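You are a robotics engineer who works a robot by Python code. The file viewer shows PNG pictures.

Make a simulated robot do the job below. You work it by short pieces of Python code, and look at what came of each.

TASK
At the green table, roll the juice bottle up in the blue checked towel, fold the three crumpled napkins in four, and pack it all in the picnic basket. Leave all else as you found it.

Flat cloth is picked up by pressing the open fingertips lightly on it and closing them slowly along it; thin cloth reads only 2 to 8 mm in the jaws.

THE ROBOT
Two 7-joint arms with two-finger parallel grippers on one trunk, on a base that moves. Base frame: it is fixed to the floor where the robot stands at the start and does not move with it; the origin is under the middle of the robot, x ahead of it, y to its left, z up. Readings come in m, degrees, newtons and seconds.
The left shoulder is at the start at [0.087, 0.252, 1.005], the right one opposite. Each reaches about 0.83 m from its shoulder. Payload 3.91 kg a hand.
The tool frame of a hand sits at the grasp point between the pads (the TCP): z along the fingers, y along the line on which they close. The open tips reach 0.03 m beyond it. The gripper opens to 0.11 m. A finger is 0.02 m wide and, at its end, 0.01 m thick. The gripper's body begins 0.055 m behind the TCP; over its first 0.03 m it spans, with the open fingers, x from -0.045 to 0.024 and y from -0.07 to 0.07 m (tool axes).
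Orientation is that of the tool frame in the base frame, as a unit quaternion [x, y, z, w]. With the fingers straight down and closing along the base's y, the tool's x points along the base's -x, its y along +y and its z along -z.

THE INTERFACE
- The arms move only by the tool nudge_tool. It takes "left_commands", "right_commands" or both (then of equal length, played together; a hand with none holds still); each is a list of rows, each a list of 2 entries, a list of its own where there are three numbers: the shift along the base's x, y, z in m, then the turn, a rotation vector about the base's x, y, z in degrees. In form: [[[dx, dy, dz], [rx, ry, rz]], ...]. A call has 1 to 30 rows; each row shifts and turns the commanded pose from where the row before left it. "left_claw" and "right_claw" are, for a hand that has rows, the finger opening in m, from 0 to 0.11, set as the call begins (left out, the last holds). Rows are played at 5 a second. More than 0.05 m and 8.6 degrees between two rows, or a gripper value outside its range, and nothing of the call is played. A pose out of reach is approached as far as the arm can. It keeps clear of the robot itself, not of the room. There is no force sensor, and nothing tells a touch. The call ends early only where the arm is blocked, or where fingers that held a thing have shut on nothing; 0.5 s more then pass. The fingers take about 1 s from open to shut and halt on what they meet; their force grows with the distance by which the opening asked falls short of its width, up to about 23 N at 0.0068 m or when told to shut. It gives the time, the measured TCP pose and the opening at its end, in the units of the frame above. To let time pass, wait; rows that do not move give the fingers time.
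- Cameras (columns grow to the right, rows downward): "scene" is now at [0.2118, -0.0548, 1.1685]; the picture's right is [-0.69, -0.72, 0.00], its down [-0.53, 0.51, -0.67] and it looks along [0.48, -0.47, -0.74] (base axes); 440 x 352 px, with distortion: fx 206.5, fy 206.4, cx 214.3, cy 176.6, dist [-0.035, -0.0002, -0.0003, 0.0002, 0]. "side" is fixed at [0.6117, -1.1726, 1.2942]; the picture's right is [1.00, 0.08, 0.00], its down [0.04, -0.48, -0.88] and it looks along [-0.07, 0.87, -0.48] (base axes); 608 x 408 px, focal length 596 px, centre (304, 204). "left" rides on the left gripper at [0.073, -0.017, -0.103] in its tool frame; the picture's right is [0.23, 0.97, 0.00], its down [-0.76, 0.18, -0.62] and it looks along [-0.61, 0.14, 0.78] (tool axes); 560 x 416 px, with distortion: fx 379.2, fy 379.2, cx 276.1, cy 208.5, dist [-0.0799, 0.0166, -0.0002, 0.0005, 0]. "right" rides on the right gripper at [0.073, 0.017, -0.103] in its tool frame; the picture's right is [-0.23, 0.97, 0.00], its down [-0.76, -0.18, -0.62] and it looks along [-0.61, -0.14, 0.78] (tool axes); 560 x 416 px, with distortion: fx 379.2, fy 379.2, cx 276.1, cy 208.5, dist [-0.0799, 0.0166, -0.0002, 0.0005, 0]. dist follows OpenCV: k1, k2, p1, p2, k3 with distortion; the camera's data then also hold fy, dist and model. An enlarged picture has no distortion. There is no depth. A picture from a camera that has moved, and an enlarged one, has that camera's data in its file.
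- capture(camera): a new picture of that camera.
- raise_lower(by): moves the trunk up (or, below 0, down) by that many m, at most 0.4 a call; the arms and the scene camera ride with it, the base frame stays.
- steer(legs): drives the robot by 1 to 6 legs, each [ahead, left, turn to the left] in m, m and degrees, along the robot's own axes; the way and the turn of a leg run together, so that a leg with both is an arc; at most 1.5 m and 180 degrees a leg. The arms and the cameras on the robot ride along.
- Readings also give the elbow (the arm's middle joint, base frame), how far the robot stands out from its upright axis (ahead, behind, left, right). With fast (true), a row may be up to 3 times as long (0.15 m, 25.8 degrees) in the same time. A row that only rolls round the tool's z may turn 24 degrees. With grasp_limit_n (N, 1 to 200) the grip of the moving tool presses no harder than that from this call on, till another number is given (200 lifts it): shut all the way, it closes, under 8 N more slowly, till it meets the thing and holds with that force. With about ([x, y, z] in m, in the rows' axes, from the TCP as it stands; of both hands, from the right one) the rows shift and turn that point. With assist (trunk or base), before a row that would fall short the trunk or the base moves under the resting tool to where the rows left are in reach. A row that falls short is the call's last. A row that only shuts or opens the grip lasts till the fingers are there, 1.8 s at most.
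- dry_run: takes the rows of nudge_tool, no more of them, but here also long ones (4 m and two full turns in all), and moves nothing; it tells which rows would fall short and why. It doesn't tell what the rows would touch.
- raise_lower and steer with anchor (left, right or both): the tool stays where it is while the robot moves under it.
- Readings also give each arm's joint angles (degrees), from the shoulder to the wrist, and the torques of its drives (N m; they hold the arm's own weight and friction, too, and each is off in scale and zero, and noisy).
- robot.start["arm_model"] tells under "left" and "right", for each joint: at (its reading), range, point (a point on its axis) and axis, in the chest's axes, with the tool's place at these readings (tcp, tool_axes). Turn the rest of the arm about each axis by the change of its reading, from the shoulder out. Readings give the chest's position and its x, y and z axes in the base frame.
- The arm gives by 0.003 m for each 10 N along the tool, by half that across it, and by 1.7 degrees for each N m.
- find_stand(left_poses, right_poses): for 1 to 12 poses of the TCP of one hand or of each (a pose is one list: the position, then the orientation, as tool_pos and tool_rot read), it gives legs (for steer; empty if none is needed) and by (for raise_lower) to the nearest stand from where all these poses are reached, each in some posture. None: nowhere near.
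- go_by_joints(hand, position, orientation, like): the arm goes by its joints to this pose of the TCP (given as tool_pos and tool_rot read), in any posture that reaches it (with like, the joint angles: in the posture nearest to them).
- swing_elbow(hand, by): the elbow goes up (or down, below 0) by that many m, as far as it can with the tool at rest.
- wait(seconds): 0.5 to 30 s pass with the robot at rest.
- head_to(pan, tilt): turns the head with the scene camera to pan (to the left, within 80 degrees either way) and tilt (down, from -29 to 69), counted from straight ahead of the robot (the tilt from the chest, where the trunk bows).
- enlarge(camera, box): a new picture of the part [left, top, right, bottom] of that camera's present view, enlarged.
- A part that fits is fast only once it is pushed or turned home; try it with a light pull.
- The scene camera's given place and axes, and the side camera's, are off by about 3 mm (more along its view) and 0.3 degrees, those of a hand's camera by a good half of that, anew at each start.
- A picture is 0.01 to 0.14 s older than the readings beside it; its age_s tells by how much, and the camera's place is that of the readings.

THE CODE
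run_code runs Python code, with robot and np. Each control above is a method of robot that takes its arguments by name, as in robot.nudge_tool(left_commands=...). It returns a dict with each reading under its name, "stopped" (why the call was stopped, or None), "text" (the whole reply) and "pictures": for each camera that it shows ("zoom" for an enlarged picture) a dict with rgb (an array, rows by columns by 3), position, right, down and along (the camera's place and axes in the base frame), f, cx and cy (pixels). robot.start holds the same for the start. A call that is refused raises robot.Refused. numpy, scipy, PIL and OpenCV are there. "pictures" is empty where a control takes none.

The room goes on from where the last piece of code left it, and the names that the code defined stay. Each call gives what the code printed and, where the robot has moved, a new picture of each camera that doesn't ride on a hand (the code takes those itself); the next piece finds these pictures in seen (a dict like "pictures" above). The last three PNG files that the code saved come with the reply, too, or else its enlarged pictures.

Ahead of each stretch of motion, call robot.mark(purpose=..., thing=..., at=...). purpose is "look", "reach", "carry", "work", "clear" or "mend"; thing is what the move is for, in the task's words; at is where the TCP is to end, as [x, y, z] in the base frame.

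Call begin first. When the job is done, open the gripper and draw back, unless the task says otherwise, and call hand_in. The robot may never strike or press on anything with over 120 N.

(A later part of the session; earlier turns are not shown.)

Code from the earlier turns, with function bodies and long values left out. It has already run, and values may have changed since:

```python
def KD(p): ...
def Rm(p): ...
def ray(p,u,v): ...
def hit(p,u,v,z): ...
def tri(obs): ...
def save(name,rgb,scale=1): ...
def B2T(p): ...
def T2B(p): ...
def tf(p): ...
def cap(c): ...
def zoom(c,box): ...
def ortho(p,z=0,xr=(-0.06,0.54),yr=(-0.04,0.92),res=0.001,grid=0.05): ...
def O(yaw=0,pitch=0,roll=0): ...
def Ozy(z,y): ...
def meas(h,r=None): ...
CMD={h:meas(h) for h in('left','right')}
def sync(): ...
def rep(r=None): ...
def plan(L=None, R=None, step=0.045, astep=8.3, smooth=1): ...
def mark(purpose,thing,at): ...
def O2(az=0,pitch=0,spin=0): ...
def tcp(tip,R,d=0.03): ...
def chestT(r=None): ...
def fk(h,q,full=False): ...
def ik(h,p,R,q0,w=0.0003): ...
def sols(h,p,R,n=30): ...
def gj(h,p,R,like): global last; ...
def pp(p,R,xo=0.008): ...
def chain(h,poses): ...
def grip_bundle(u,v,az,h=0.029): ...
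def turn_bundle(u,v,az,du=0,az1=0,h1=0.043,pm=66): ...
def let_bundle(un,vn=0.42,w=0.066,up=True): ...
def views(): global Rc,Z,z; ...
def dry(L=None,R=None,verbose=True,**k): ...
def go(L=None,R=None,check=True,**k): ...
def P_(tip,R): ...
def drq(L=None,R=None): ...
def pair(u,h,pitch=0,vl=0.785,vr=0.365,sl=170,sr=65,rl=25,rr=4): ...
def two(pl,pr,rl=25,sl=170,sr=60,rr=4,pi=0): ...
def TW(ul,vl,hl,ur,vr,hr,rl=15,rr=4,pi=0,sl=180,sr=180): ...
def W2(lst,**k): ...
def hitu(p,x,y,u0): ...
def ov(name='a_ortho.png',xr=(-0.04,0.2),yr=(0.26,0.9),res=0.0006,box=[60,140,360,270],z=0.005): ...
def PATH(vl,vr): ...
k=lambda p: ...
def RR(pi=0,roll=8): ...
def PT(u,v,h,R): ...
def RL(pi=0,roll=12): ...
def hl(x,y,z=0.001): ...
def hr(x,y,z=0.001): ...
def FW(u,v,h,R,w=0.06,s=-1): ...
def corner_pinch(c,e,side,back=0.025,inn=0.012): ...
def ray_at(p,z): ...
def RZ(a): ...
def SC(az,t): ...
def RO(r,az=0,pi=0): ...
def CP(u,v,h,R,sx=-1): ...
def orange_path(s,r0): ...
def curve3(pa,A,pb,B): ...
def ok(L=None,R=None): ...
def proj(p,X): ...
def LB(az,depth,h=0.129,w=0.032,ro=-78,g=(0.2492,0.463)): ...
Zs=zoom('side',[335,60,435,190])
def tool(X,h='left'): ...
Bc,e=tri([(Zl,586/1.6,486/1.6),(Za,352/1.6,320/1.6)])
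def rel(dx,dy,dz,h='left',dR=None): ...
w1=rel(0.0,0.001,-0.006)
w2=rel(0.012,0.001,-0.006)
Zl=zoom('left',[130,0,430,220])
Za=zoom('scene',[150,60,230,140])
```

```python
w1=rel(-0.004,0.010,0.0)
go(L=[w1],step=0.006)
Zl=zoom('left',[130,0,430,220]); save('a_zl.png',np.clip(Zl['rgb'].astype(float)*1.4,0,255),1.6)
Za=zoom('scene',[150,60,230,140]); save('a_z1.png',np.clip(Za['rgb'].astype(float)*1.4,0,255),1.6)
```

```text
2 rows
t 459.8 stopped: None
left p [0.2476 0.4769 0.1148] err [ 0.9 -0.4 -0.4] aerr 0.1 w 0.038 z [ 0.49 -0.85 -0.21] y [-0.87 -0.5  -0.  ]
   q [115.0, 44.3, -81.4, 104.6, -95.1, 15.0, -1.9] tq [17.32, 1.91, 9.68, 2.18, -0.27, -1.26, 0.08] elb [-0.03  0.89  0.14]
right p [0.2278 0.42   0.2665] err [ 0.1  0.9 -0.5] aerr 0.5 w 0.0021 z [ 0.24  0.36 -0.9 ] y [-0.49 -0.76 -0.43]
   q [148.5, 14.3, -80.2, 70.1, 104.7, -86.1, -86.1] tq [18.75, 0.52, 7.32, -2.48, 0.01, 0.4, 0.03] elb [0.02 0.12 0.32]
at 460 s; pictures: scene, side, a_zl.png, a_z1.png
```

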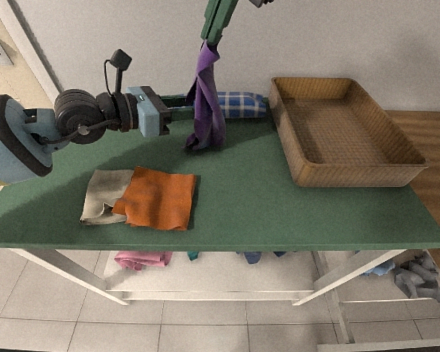

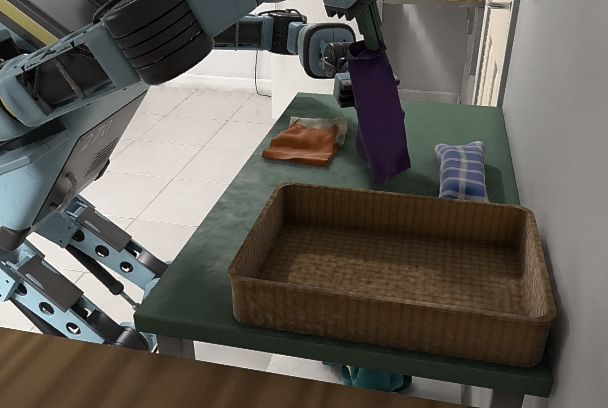

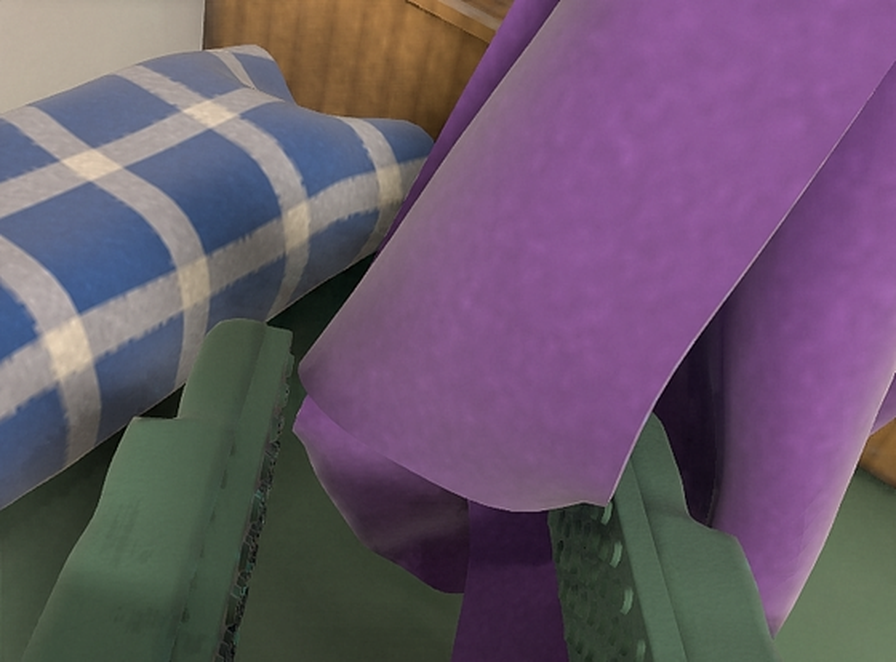

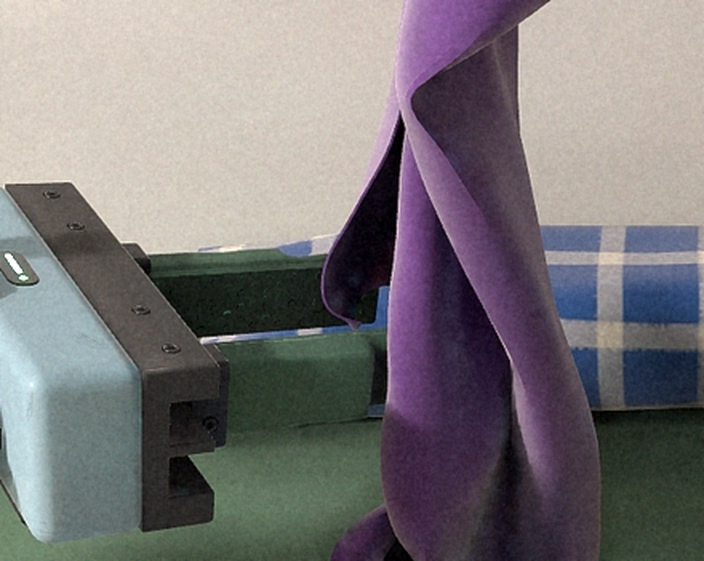

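```python
w1=rel(-0.010,0.0,0.002)
mark('mend','purple napkin',w1[0])
go(L=[w1,w1],R=[PT(0.238,0.432,0.24,O(146,14,22)),PT(0.25,0.438,0.24,O(130,14,22))],step=0.01)
Zl=zoom('left',[130,0,430,220]); save('a_zl.png',np.clip(Zl['rgb'].astype(float)*1.4,0,255),1.6)
Za=zoom('scene',[150,60,230,140]); save('a_z1.png',np.clip(Za['rgb'].astype(float)*1.4,0,255),1.6)
```

```text
4 rows
t 461.2 stopped: None
left p [0.2474 0.4766 0.1047] err [ 0.7 -0.7 -0.3] aerr 0.2 w 0.038 z [ 0.49 -0.85 -0.21] y [-0.86 -0.5  -0.  ]
   q [113.8, 44.2, -81.6, 104.4, -95.3, 14.2, -2.9] tq [16.88, 1.61, 9.03, 2.63, -0.2, -1.14, 0.14] elb [-0.03  0.89  0.14]
right p [0.2431 0.4267 0.2664] err [ 0.3 -0.4 -0.6] aerr 0.4 w 0.0021 z [ 0.24  0.37 -0.9 ] y [-0.75 -0.52 -0.41]
   q [148.2, 11.7, -80.5, 64.8, 104.7, -85.7, -69.3] tq [18.42, 1.51, 7.26, -2.1, -0.03, 0.53, 0.02] elb [0.02 0.13 0.32]
at 462 s; pictures: scene, side, a_zl.png, a_z1.png
```

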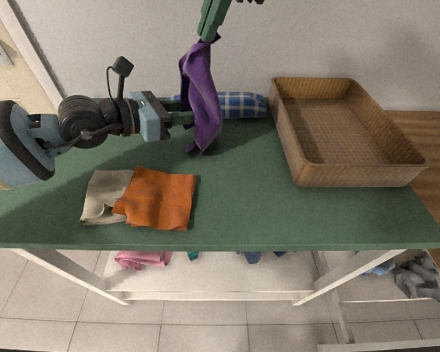

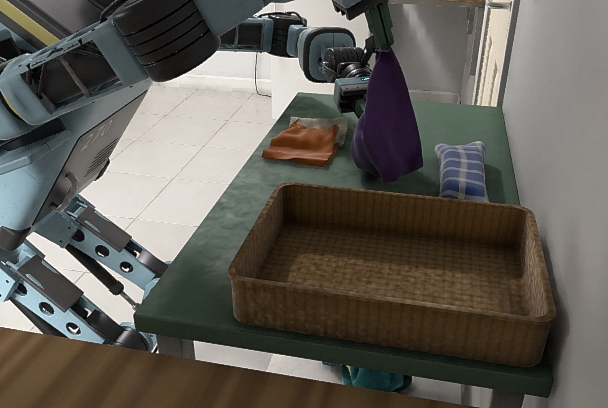

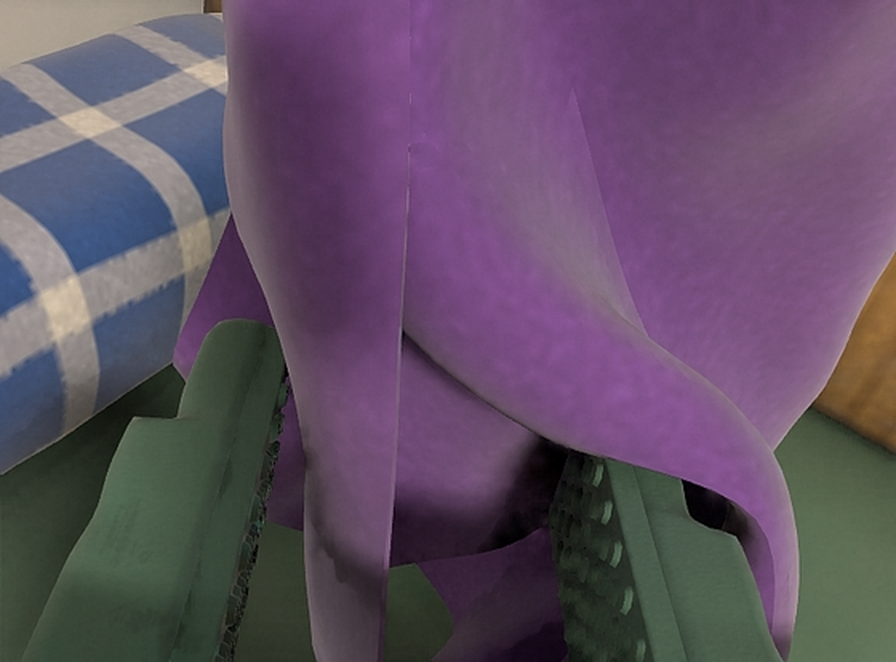

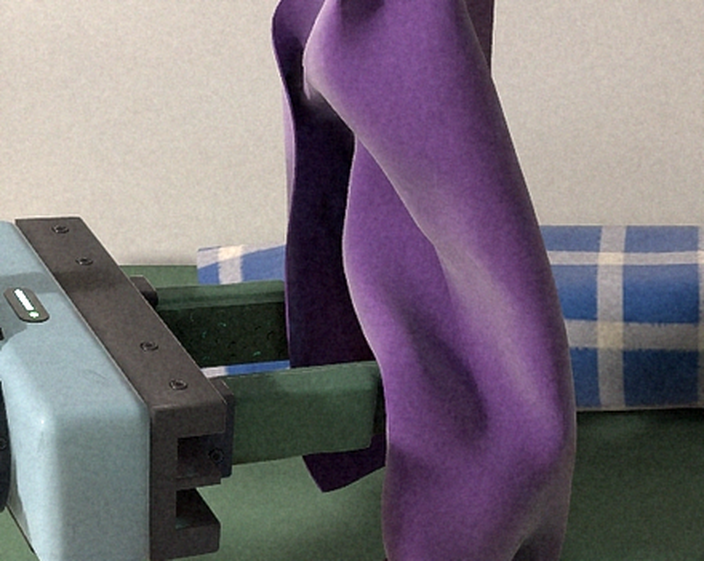

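```python
Ll=cap('left'); save('a_l.png',np.clip(Ll['rgb'].astype(float)*1.3,0,255),1.6)
Zb=zoom('scene',[150,20,260,170]); save('a_z1.png',np.clip(Zb['rgb'].astype(float)*1.4,0,255),2.2)
Zs=zoom('side',[325,20,445,190]); save('a_z2.png',np.clip(Zs['rgb'].astype(float)*1.8,0,255),1.6)
```

```text
at 462 s; pictures: a_l.png, a_z1.png, a_z2.png
```

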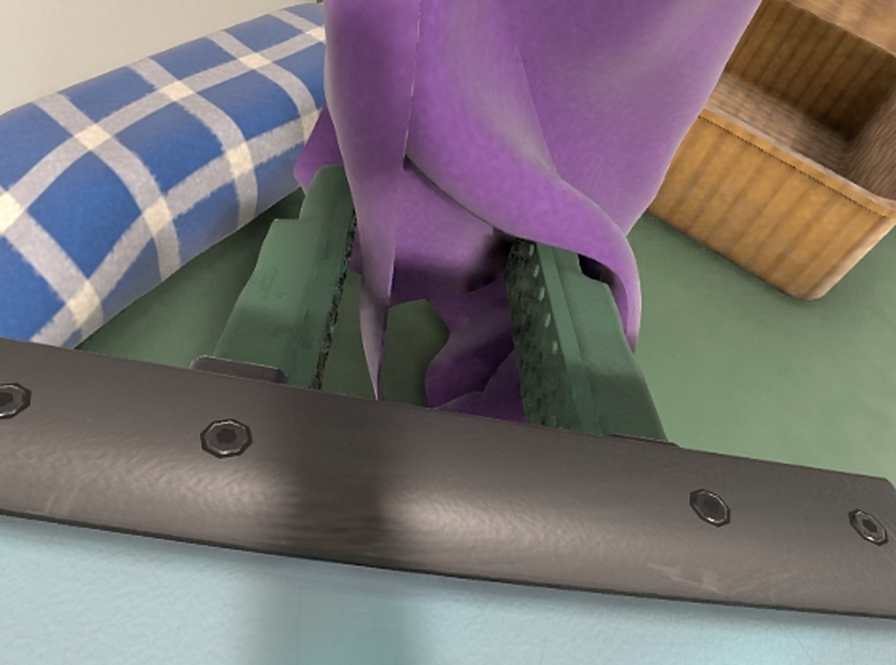

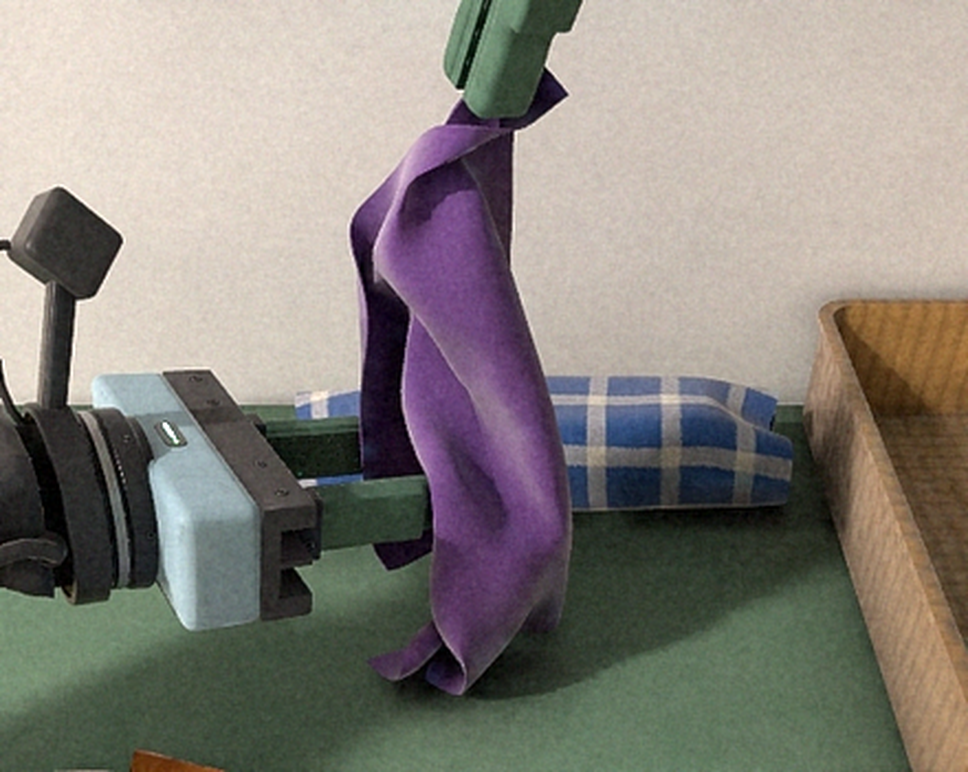

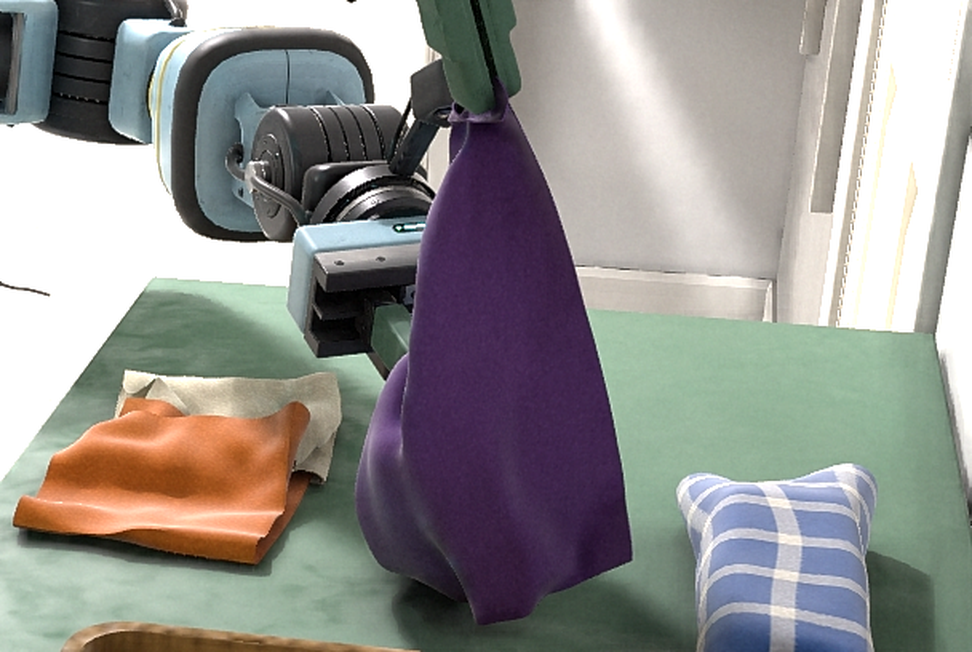

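```python
def hitplane(p,x,y,yt,h='left'):
    P,R=CMD[h]; n=R.apply([0,1,0]); o=np.array(p['position']); r=ray(p,x,y); t=((P+n*yt-o)@n)/(r@n); return o+t*r
b=np.array([0.005,-0.006,0])
for x,y in [(388,570),(374,545),(365,470),(362,420),(430,552)]:
    print([tool(hitplane(Zb,x/2.2,y/2.2,yt)).round(4) for yt in (-0.012,-0.005)])
# where the pad itself appears, to calibrate
P,R=CMD['left']
for q in [(0.01,0.019,0.0),(-0.01,0.035,0.0),(0.01,-0.019,0.0)]: print(q,(proj(Zb,P+R.apply(q))*2.2).round())
for q in [(0,-0.008,0.002),(-0.04,-0.008,0.01)]: print(q,(proj(Ll,P+R.apply(q))*1.6).round())
```

```text
[array([-0.0577, -0.012 ,  0.0036]), array([-0.0528, -0.005 , -0.0001])]
[array([-0.0435, -0.012 , -0.0046]), array([-0.0388, -0.005 , -0.0082])]
[array([-0.0066, -0.012 , -0.0118]), array([-0.0026, -0.005 , -0.0152])]
[array([ 0.0155, -0.012 , -0.0148]), array([ 0.0191, -0.005 , -0.0181])]
[array([-0.0512, -0.012 ,  0.0244]), array([-0.0464, -0.005 ,  0.0203])]
(0.01, 0.019, 0.0) [427. 466.]
(-0.01, 0.035, 0.0) [439. 532.]
(0.01, -0.019, 0.0) [387. 423.]
(0, -0.008, 0.002) [407. 294.]
(-0.04, -0.008, 0.01) [379. 399.]
at 462 s; pictures: none, as the robot has not moved
```

```python
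w1=rel(0.0,-0.003,-0.008)
mark('reach','purple napkin',w1[0])
go(L=[w1],R=[PT(0.25,0.438,0.282,O(130,16,24))],step=0.015)
Ll=cap('left'); save('a_l.png',np.clip(Ll['rgb'].astype(float)*1.3,0,255),1.6)
Zb=zoom('scene',[150,60,240,150]); save('a_z1.png',np.clip(Zb['rgb'].astype(float)*1.4,0,255),2)
```

```text
3 rows
t 463.3 stopped: None
left p [0.2452 0.4852 0.1066] err [-0.1 -0.4 -0. ] aerr 0.1 w 0.038 z [ 0.49 -0.85 -0.21] y [-0.87 -0.5   0.  ]
   q [113.6, 45.6, -81.2, 105.2, -92.7, 14.4, -5.3] tq [17.49, 1.94, 8.46, 2.11, -0.25, -1.14, 0.04] elb [-0.03  0.89  0.14]
right p [0.2424 0.4267 0.3076] err [ 0.6  0.4 -0.7] aerr 0.1 w 0.0021 z [ 0.27  0.39 -0.88] y [-0.74 -0.5  -0.45]
   q [151.7, 10.6, -79.4, 60.8, 105.8, -86.8, -70.2] tq [18.83, 1.11, 6.85, -2.53, 0.06, 0.38, 0.01] elb [0.02 0.14 0.34]
at 464 s; pictures: scene, side, a_l.png, a_z1.png
```

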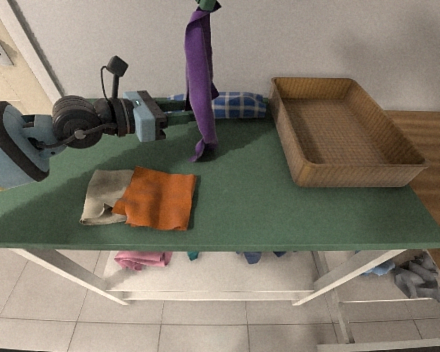

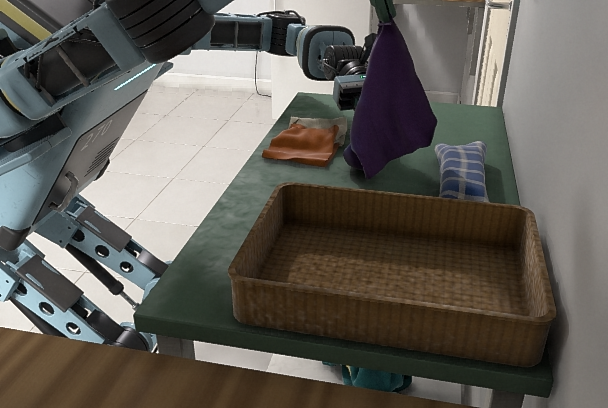

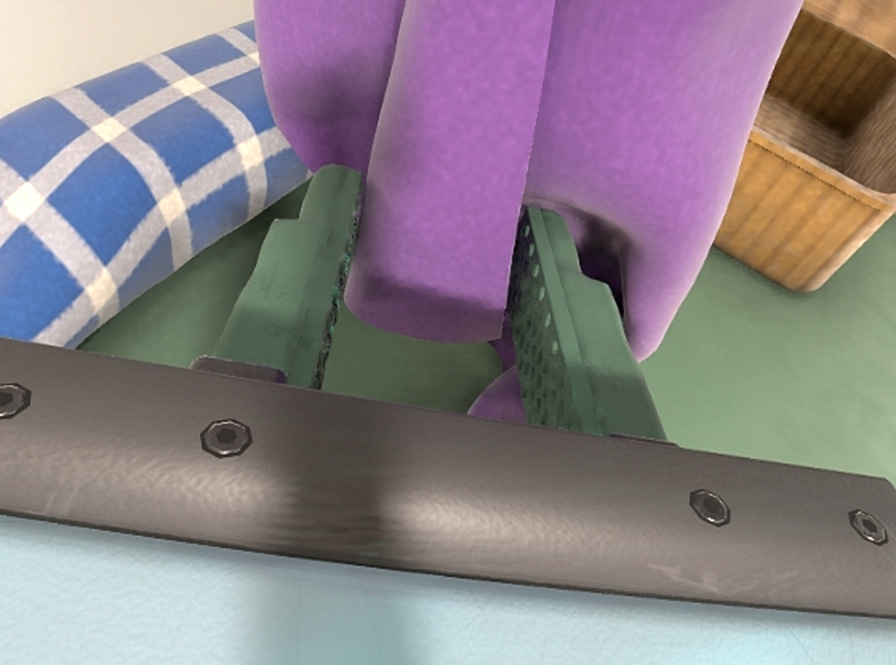

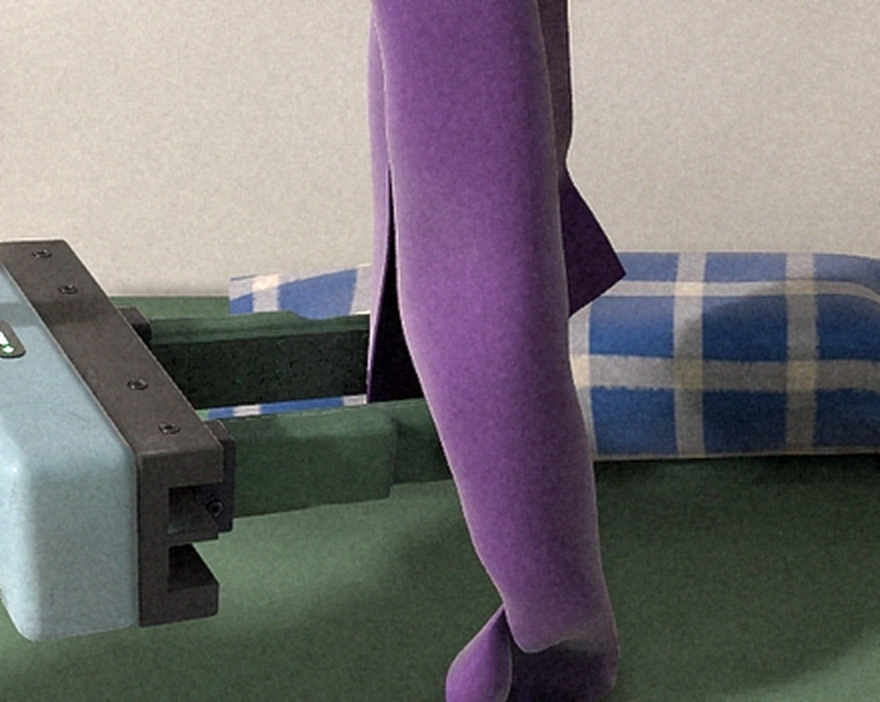

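```python
w1=rel(0.0,-0.006,0.0)
go(L=[w1],R=[PT(0.255,0.44,0.28,O(98,16,24))],lc=0.05,step=0.015)
Ll=cap('left'); save('a_l.png',np.clip(Ll['rgb'].astype(float)*1.3,0,255),1.6)
Zb=zoom('scene',[150,60,240,150]); save('a_z1.png',np.clip(Zb['rgb'].astype(float)*1.4,0,255),2)
```

```text
4 rows
t 467.0 stopped: None
left p [0.2514 0.4881 0.1063] err [ 0.8 -0.5 -0.3] aerr 0.1 w 0.0499 z [ 0.49 -0.85 -0.21] y [-0.86 -0.5   0.  ]
   q [113.3, 45.4, -80.4, 103.8, -88.7, 15.0, -9.6] tq [16.83, 1.06, 9.66, 2.22, -0.26, -1.02, 0.15] elb [-0.03  0.89  0.14]
right p [0.2472 0.4281 0.3061] err [ 0.5 -0.1 -0.2] aerr 0.4 w 0.0021 z [ 0.27  0.39 -0.88] y [-0.95 -0.01 -0.3 ]
   q [152.8, 10.0, -81.9, 59.2, 107.9, -85.4, -39.1] tq [18.57, 1.84, 6.13, -2.45, -0.01, 0.56, 0.13] elb [0.01 0.14 0.34]
at 467 s; pictures: scene, side, a_l.png, a_z1.png
```

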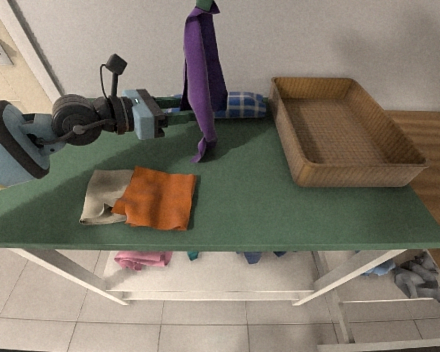

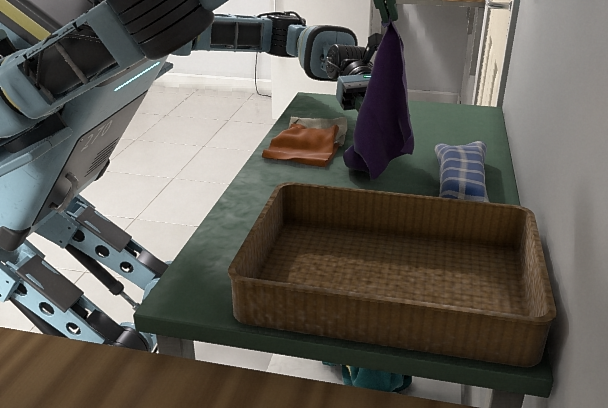

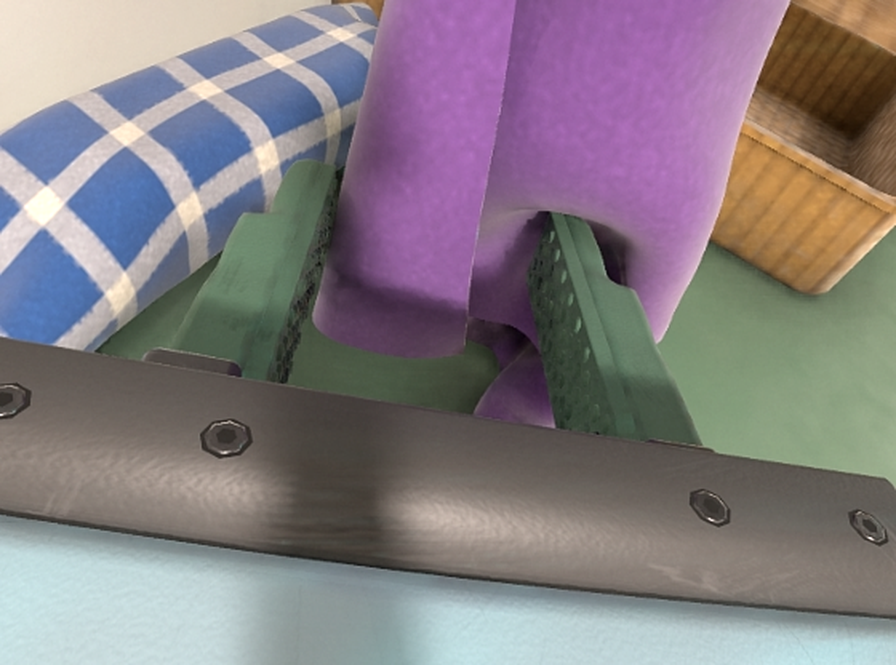

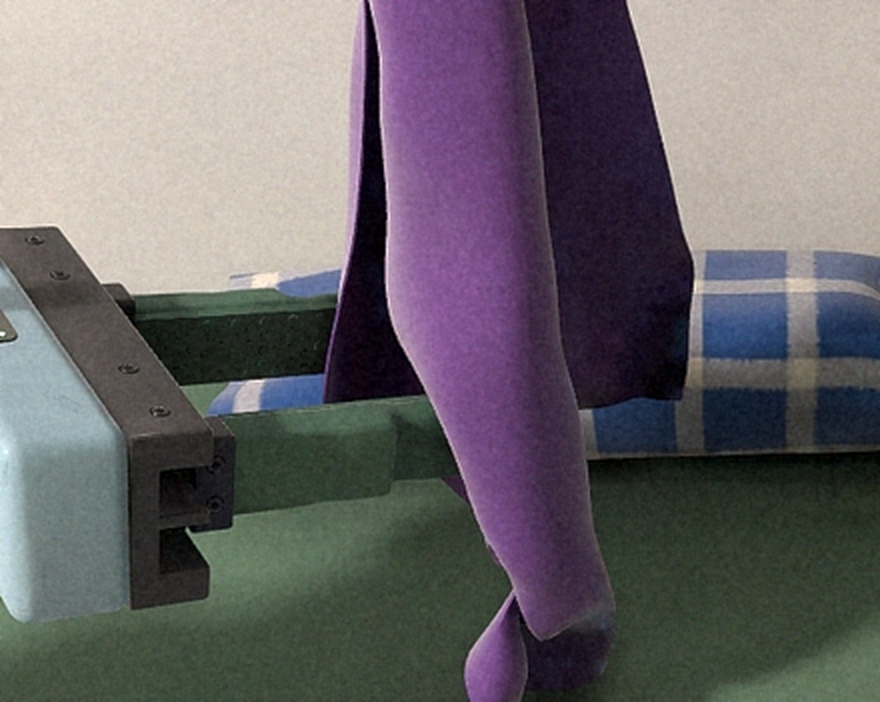

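```python
def hitx(p,x,y,xt,h='left'):
    P,R=CMD[h]; n=R.apply([1,0,0]); o=np.array(p['position']); r=ray(p,x,y); t=((P+n*xt-o)@n)/(r@n); return o+t*r
for xt in (-0.006,-0.014,-0.022):
    print(xt,[tool(hitx(Ll,x/1.6,y/1.6,xt))[1:].round(4) for x,y in [(466,347),(440,358),(380,352),(330,335),(314,318)]])
E=curve3(Zb,np.array([(325,400),(332,340),(345,270)])/2,Ll,np.array([(466,347),(472,280),(485,190),(510,60)])/1.6)
print([tool(e).round(4) for e in E])
for az in (45,55,65):
    P,R=CMD['left']; c=P+R.apply([0,0.008,0.008]); dR=RZ(az-30); print(az,ok(L=[(c+dR.apply(P-c),dR*R)]))
```

```text
-0.006 [array([ 0.0069, -0.0043]), array([ 0.0013, -0.0093]), array([-0.0111, -0.0108]), array([-0.0215, -0.0083]), array([-0.0255, -0.0039])]
-0.014 [array([0.0093, 0.0058]), array([0.0031, 0.0002]), array([-0.0105, -0.0014]), array([-0.022 ,  0.0013]), array([-0.0264,  0.0062])]
-0.022 [array([0.0117, 0.0158]), array([0.0049, 0.0097]), array([-0.0099,  0.008 ]), array([-0.0225,  0.0109]), array([-0.0272,  0.0163])]
[0.2403 0.4949 0.1064] [0.001 0.001]
[0.2448 0.4924 0.1204] [0. 0.]
[0.2501 0.4875 0.1369] [0. 0.]
[array([-0.0024,  0.0058, -0.0103]), array([ 0.0122,  0.0031, -0.0089]), array([ 0.0298,  0.001 , -0.0056])]
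45 True
55 True
65 True
at 467 s; pictures: scene, side
```

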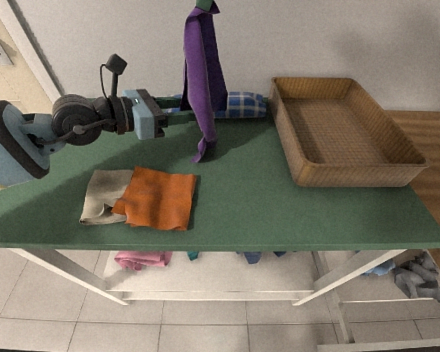

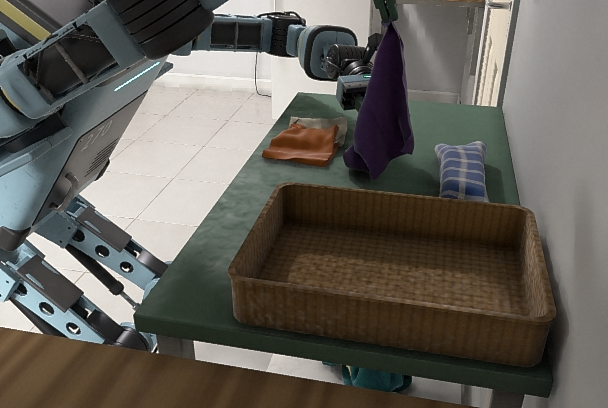

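```python
P,R=CMD['left']; nt=P+R.apply([0,0.025,0.03])
def about_near(az,w,dy=0,dz=0,dx=0):
    Rn=RZ(az-30)*R; return (nt+Rn.apply([dx,dy,dz])-Rn.apply([0,w/2,0.03]),Rn)
go(L=[about_near(38,0.07),about_near(50,0.08),about_near(50,0.08,dy=-0.014,dz=-0.003)],lc=0.08,step=0.012)
Ll=cap('left'); save('a_l.png',np.clip(Ll['rgb'].astype(float)*1.3,0,255),1.6)
Zb=zoom('scene',[150,60,240,150]); save('a_z1.png',np.clip(Zb['rgb'].astype(float)*1.4,0,255),2)
```

```text
5 rows
t 469.1 stopped: None
left p [0.2537 0.5124 0.1072] err [ 0.1 -0.4 -0. ] aerr 0.3 w 0.08 z [ 0.75 -0.63 -0.21] y [-0.64 -0.77  0.  ]
   q [96.5, 43.3, -60.5, 114.5, -147.1, 36.5, 40.4] tq [16.01, 3.74, 8.5, 2.87, -0.56, -0.98, 0.11] elb [-0.05  0.88  0.07]
right p [0.247  0.4283 0.306 ] err [ 0.2  0.  -0.3] aerr 0.2 w 0.0021 z [ 0.27  0.39 -0.88] y [-0.95 -0.01 -0.3 ]
   q [152.8, 10.0, -81.9, 59.3, 107.9, -85.4, -39.1] tq [18.65, 1.33, 6.71, -2.83, 0.0, 0.46, 0.05] elb [0.01 0.14 0.34]
at 470 s; pictures: scene, side, a_l.png, a_z1.png
```

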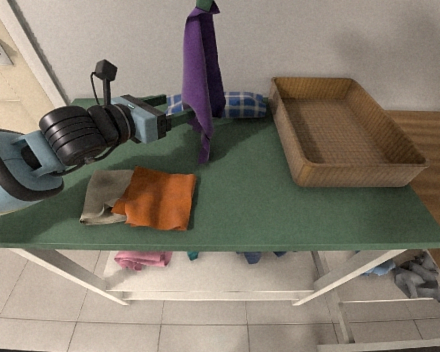

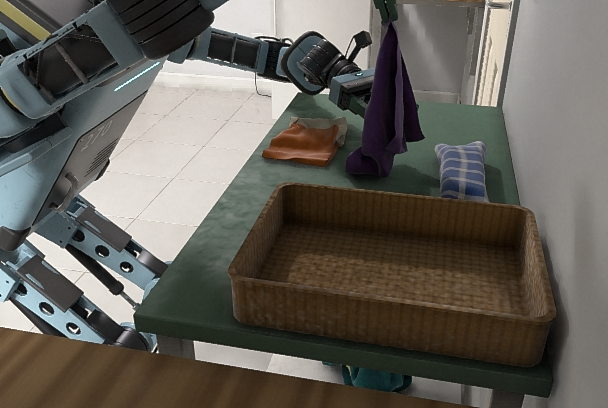

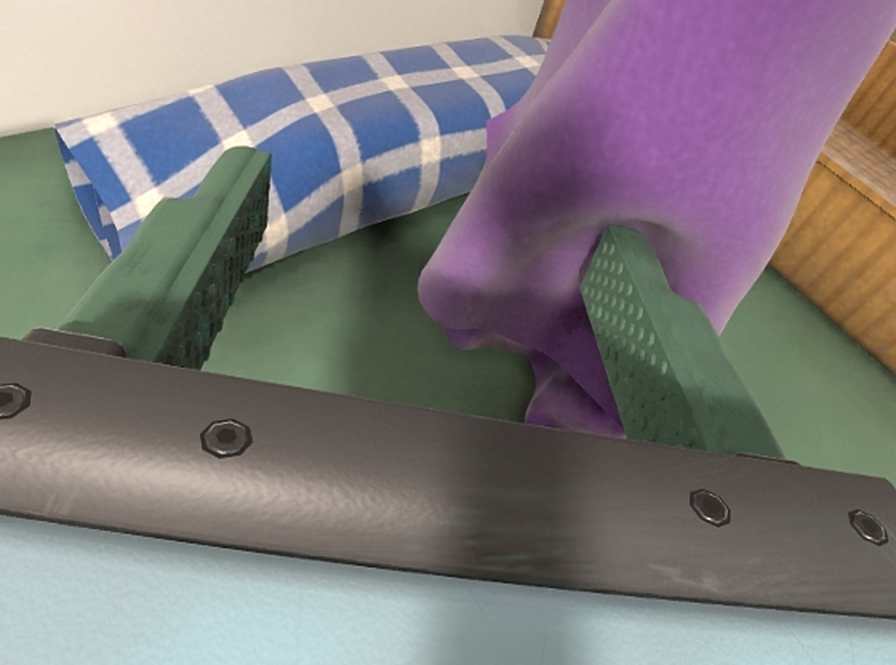

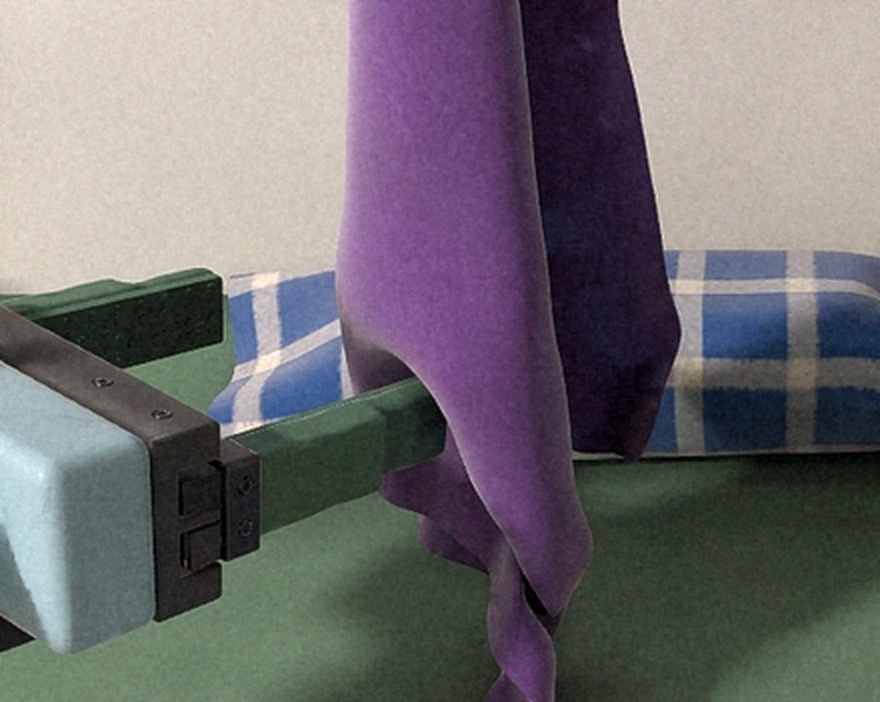

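```python
w1=rel(0.0,0.0,-0.03); w2=PT(0.27,0.55,0.13,RO(-78,8))
mark('mend','purple napkin',w2[0])
go(L=[w1,w2],lc=0.05,step=0.03)
Ll=cap('left'); save('a_l.png',np.clip(Ll['rgb'].astype(float)*1.3,0,255),1.6)
Zb=zoom('scene',[150,0,270,170]); save('a_z1.png',np.clip(Zb['rgb'].astype(float)*1.4,0,255),2.2)
Zs=zoom('side',[325,10,465,190]); save('a_z2.png',np.clip(Zs['rgb'].astype(float)*1.8,0,255),1.6)
```

```text
7 rows
t 471.9 stopped: None
left p [0.2661 0.5785 0.136 ] err [ 0.2 -0.6 -0.2] aerr 0.2 w 0.0499 z [ 0.13 -0.97 -0.21] y [-0.99 -0.14  0.  ]
   q [106.2, 43.9, -59.9, 79.6, -40.5, 57.5, -65.7] tq [19.1, 2.96, 7.73, 3.21, 0.44, -0.6, 0.12] elb [-0.04  0.89  0.11]
right p [0.247  0.4283 0.306 ] err [ 0.2  0.  -0.3] aerr 0.2 w 0.0021 z [ 0.27  0.39 -0.88] y [-0.95 -0.01 -0.3 ]
   q [152.6, 10.1, -82.0, 59.5, 107.8, -85.2, -39.1] tq [18.42, 1.41, 6.59, -2.71, 0.06, 0.46, 0.06] elb [0.01 0.14 0.34]
at 472 s; pictures: scene, side, a_l.png, a_z1.png, a_z2.png
```

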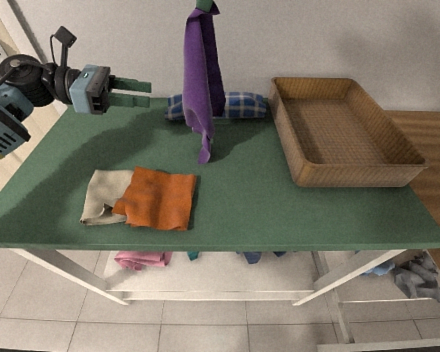

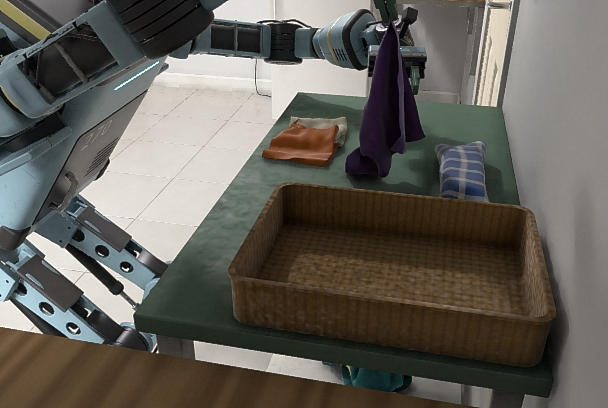

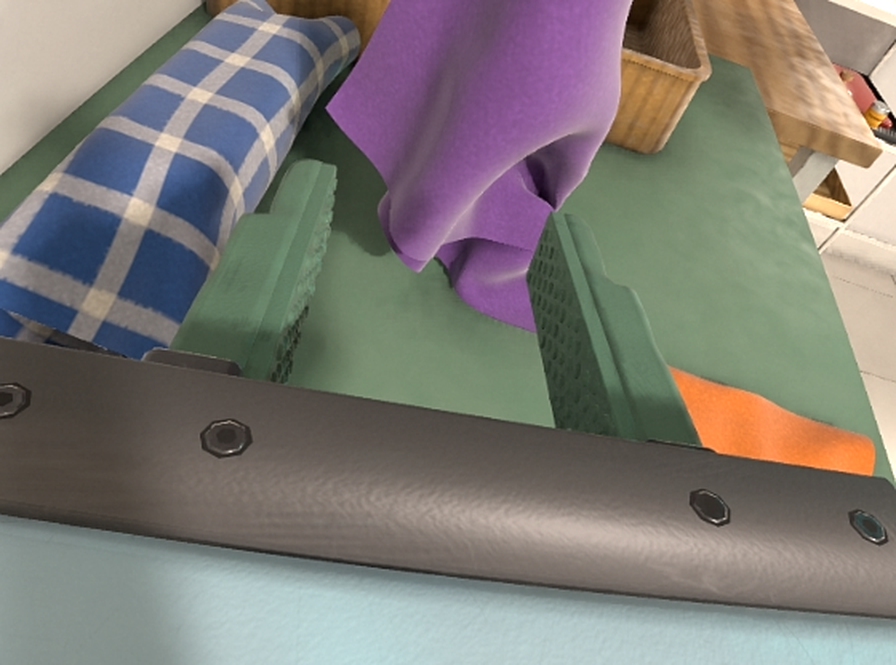

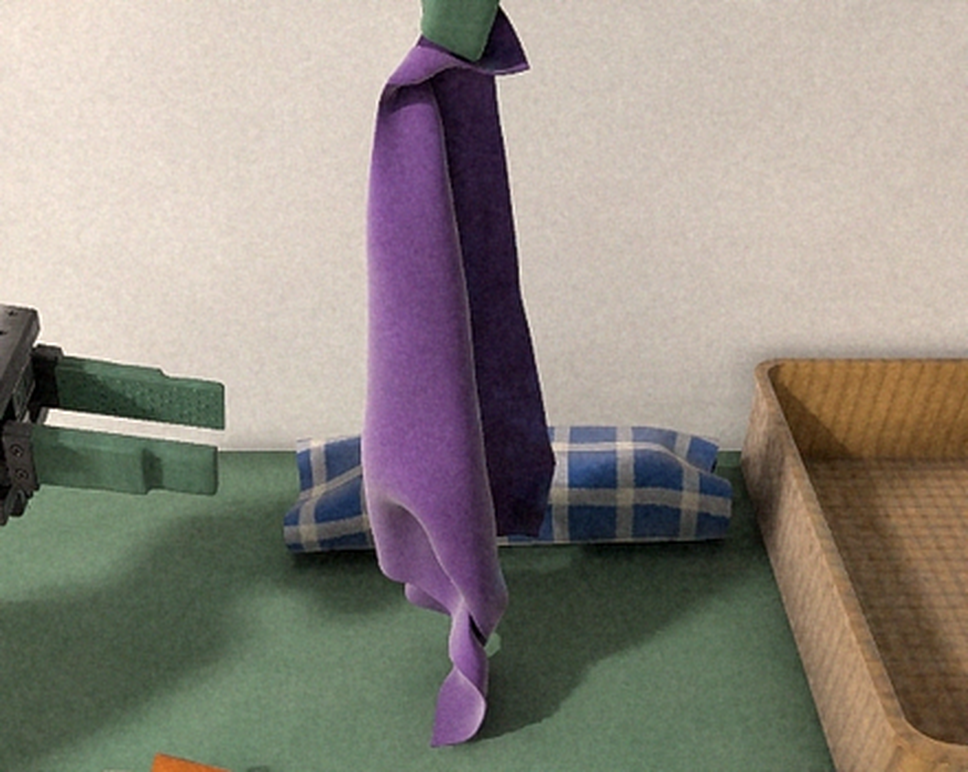

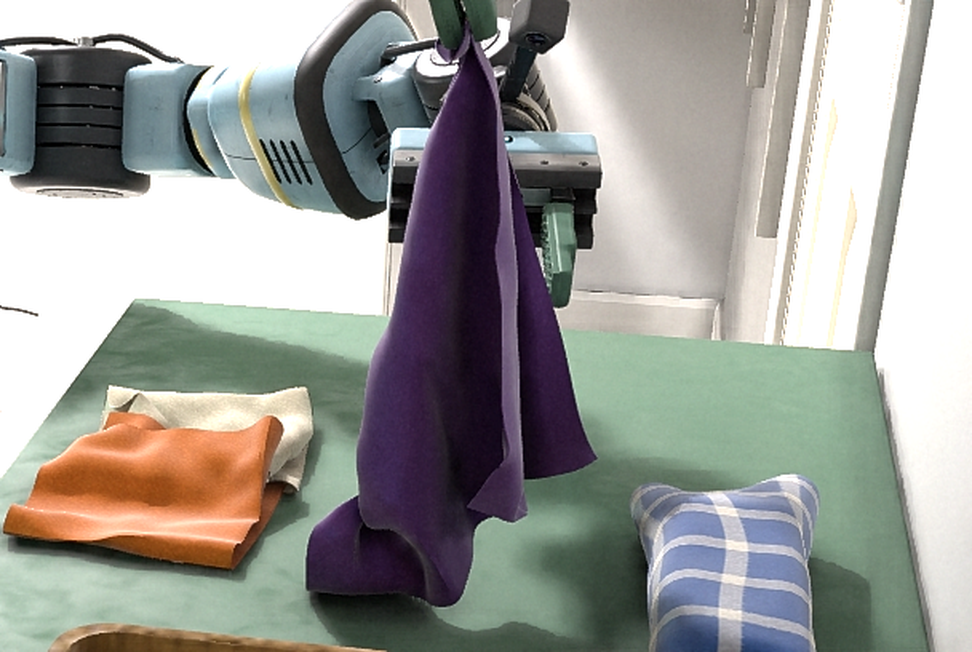

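```python
print('B',tri([(Zs,597/1.6,459/1.6),(Ll,327/1.6,109/1.6)]))
curve3(Zs,np.array([(560,473),(530,477)])/1.6,Ll,np.array([(327,109),(355,143),(385,180)])/1.6)
curve3(Zs,np.array([(575,400),(555,310)])/1.6,Ll,np.array([(327,109),(355,65),(388,0)])/1.6)
print('D',tri([(Zs,515/1.6,522/1.6),(Zb,540/2.2,535/2.2)]))
for sp in (170,185,200): print(sp,ok(R=[PT(0.245,0.43,0.30,O(sp,16,24))]),ok(R=[PT(0.24,0.42,0.30,O(sp,12,20))]))
```

```text
B (array([0.3297, 0.4441, 0.0885]), array([0.0002, 0.0002]))
[0.313  0.449  0.0779] [0. 0.]
[0.299  0.4563 0.0717] [0. 0.]
[0.3172 0.4173 0.1267] [0. 0.]
[0.3048 0.4742 0.1497] [0.0018 0.0018]
D (array([0.2926, 0.4066, 0.0642]), array([0.0054, 0.0054]))
170 True True
185 True True
200 True True
at 472 s; pictures: scene, side
```

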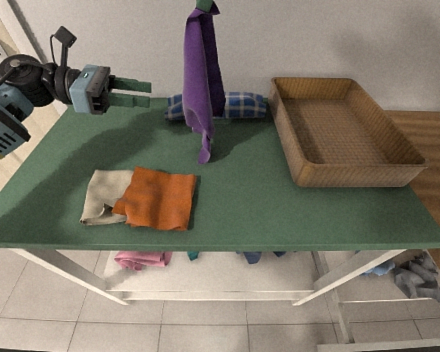

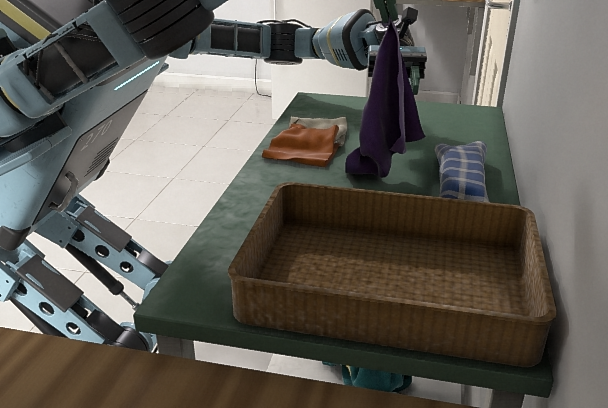

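```python
Rw=[PT(0.245,0.425,0.30,O(130,13,21)),PT(0.245,0.42,0.302,O(192,12,20))]
mark('work','purple napkin',Rw[-1][0])
go(R=Rw,step=0.03)
Ll=cap('left'); save('a_l.png',np.clip(Ll['rgb'].astype(float)*1.3,0,255),1.6)
Zb=zoom('scene',[130,0,270,170]); save('a_z1.png',np.clip(Zb['rgb'].astype(float)*1.4,0,255),2.2)
Zs=zoom('side',[325,10,465,190]); save('a_z2.png',np.clip(Zs['rgb'].astype(float)*1.8,0,255),1.4)
```

```text
12 rows
t 474.6 stopped: None
left p [0.266  0.5784 0.1359] err [ 0.1 -0.7 -0.3] aerr 0.2 w 0.0499 z [ 0.14 -0.97 -0.21] y [-0.99 -0.14  0.  ]
   q [107.6, 44.6, -62.1, 79.8, -38.9, 56.6, -66.4] tq [18.67, 3.01, 8.77, 3.34, 0.53, -0.58, 0.17] elb [-0.04  0.89  0.12]
right p [0.2389 0.4099 0.3288] err [ 0.2 -0.  -0.8] aerr 0.4 w 0.0023 z [ 0.21  0.33 -0.92] y [ 0.2  -0.94 -0.29]
   q [152.5, 6.7, -74.7, 51.1, 104.0, -97.6, -137.8] tq [18.39, 2.14, 6.15, -1.55, -0.01, 0.26, 0.06] elb [0.01 0.16 0.34]
at 476 s; pictures: scene, side, a_l.png, a_z1.png, a_z2.png
```

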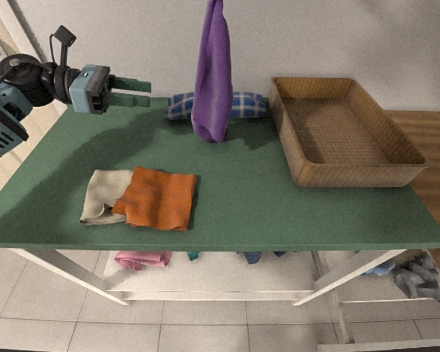

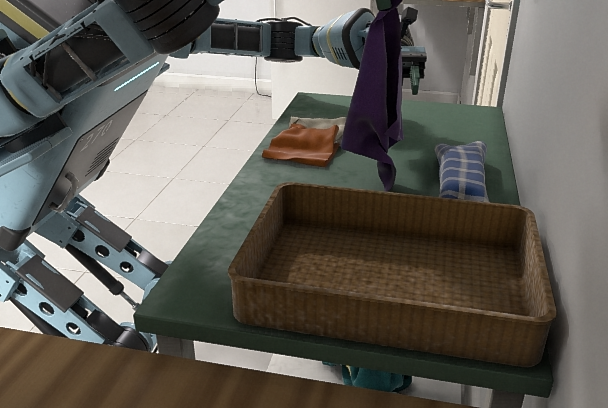

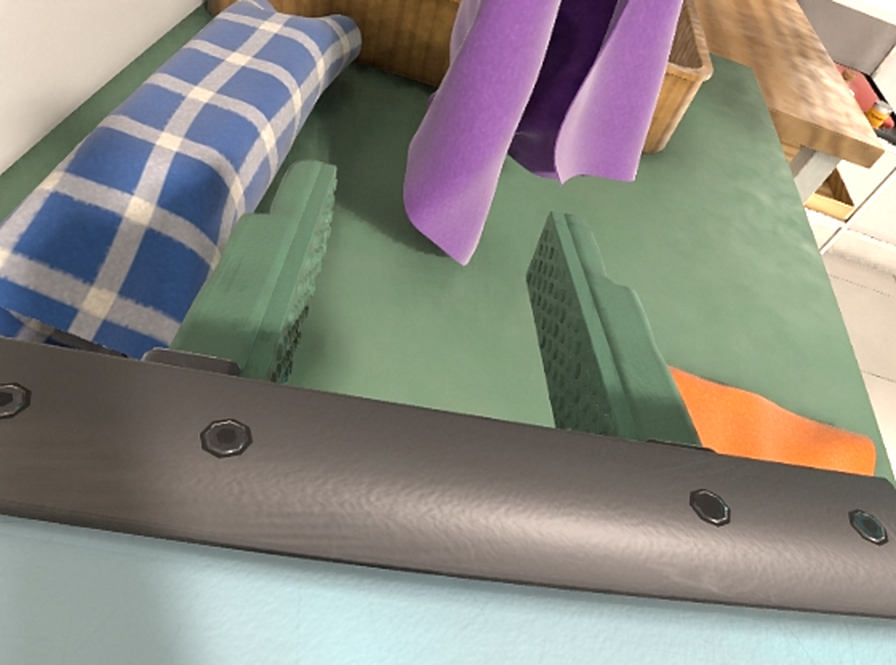

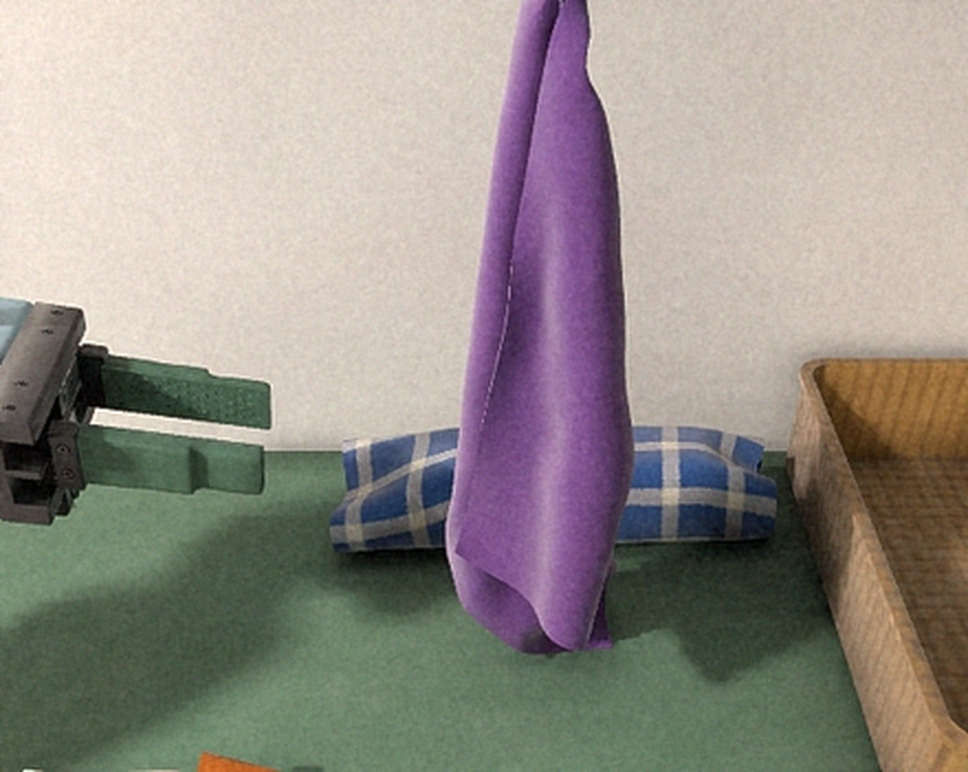

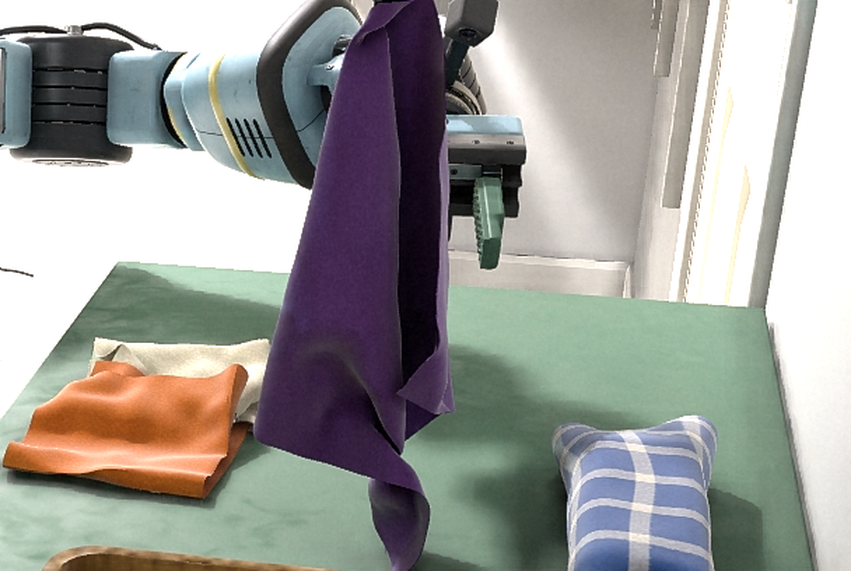

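```python
Zl=zoom('left',[220,0,460,190]); save('a_l.png',np.clip(Zl['rgb'].astype(float)*1.3,0,255),1.6)
Zb=zoom('scene',[170,70,250,155]); save('a_z1.png',np.clip(Zb['rgb'].astype(float)*1.4,0,255),2.2)
Zs=zoom('side',[325,70,425,200]); save('a_z2.png',np.clip(Zs['rgb'].astype(float)*2.0,0,255),1.6)
```

```text
at 476 s; pictures: a_l.png, a_z1.png, a_z2.png
```

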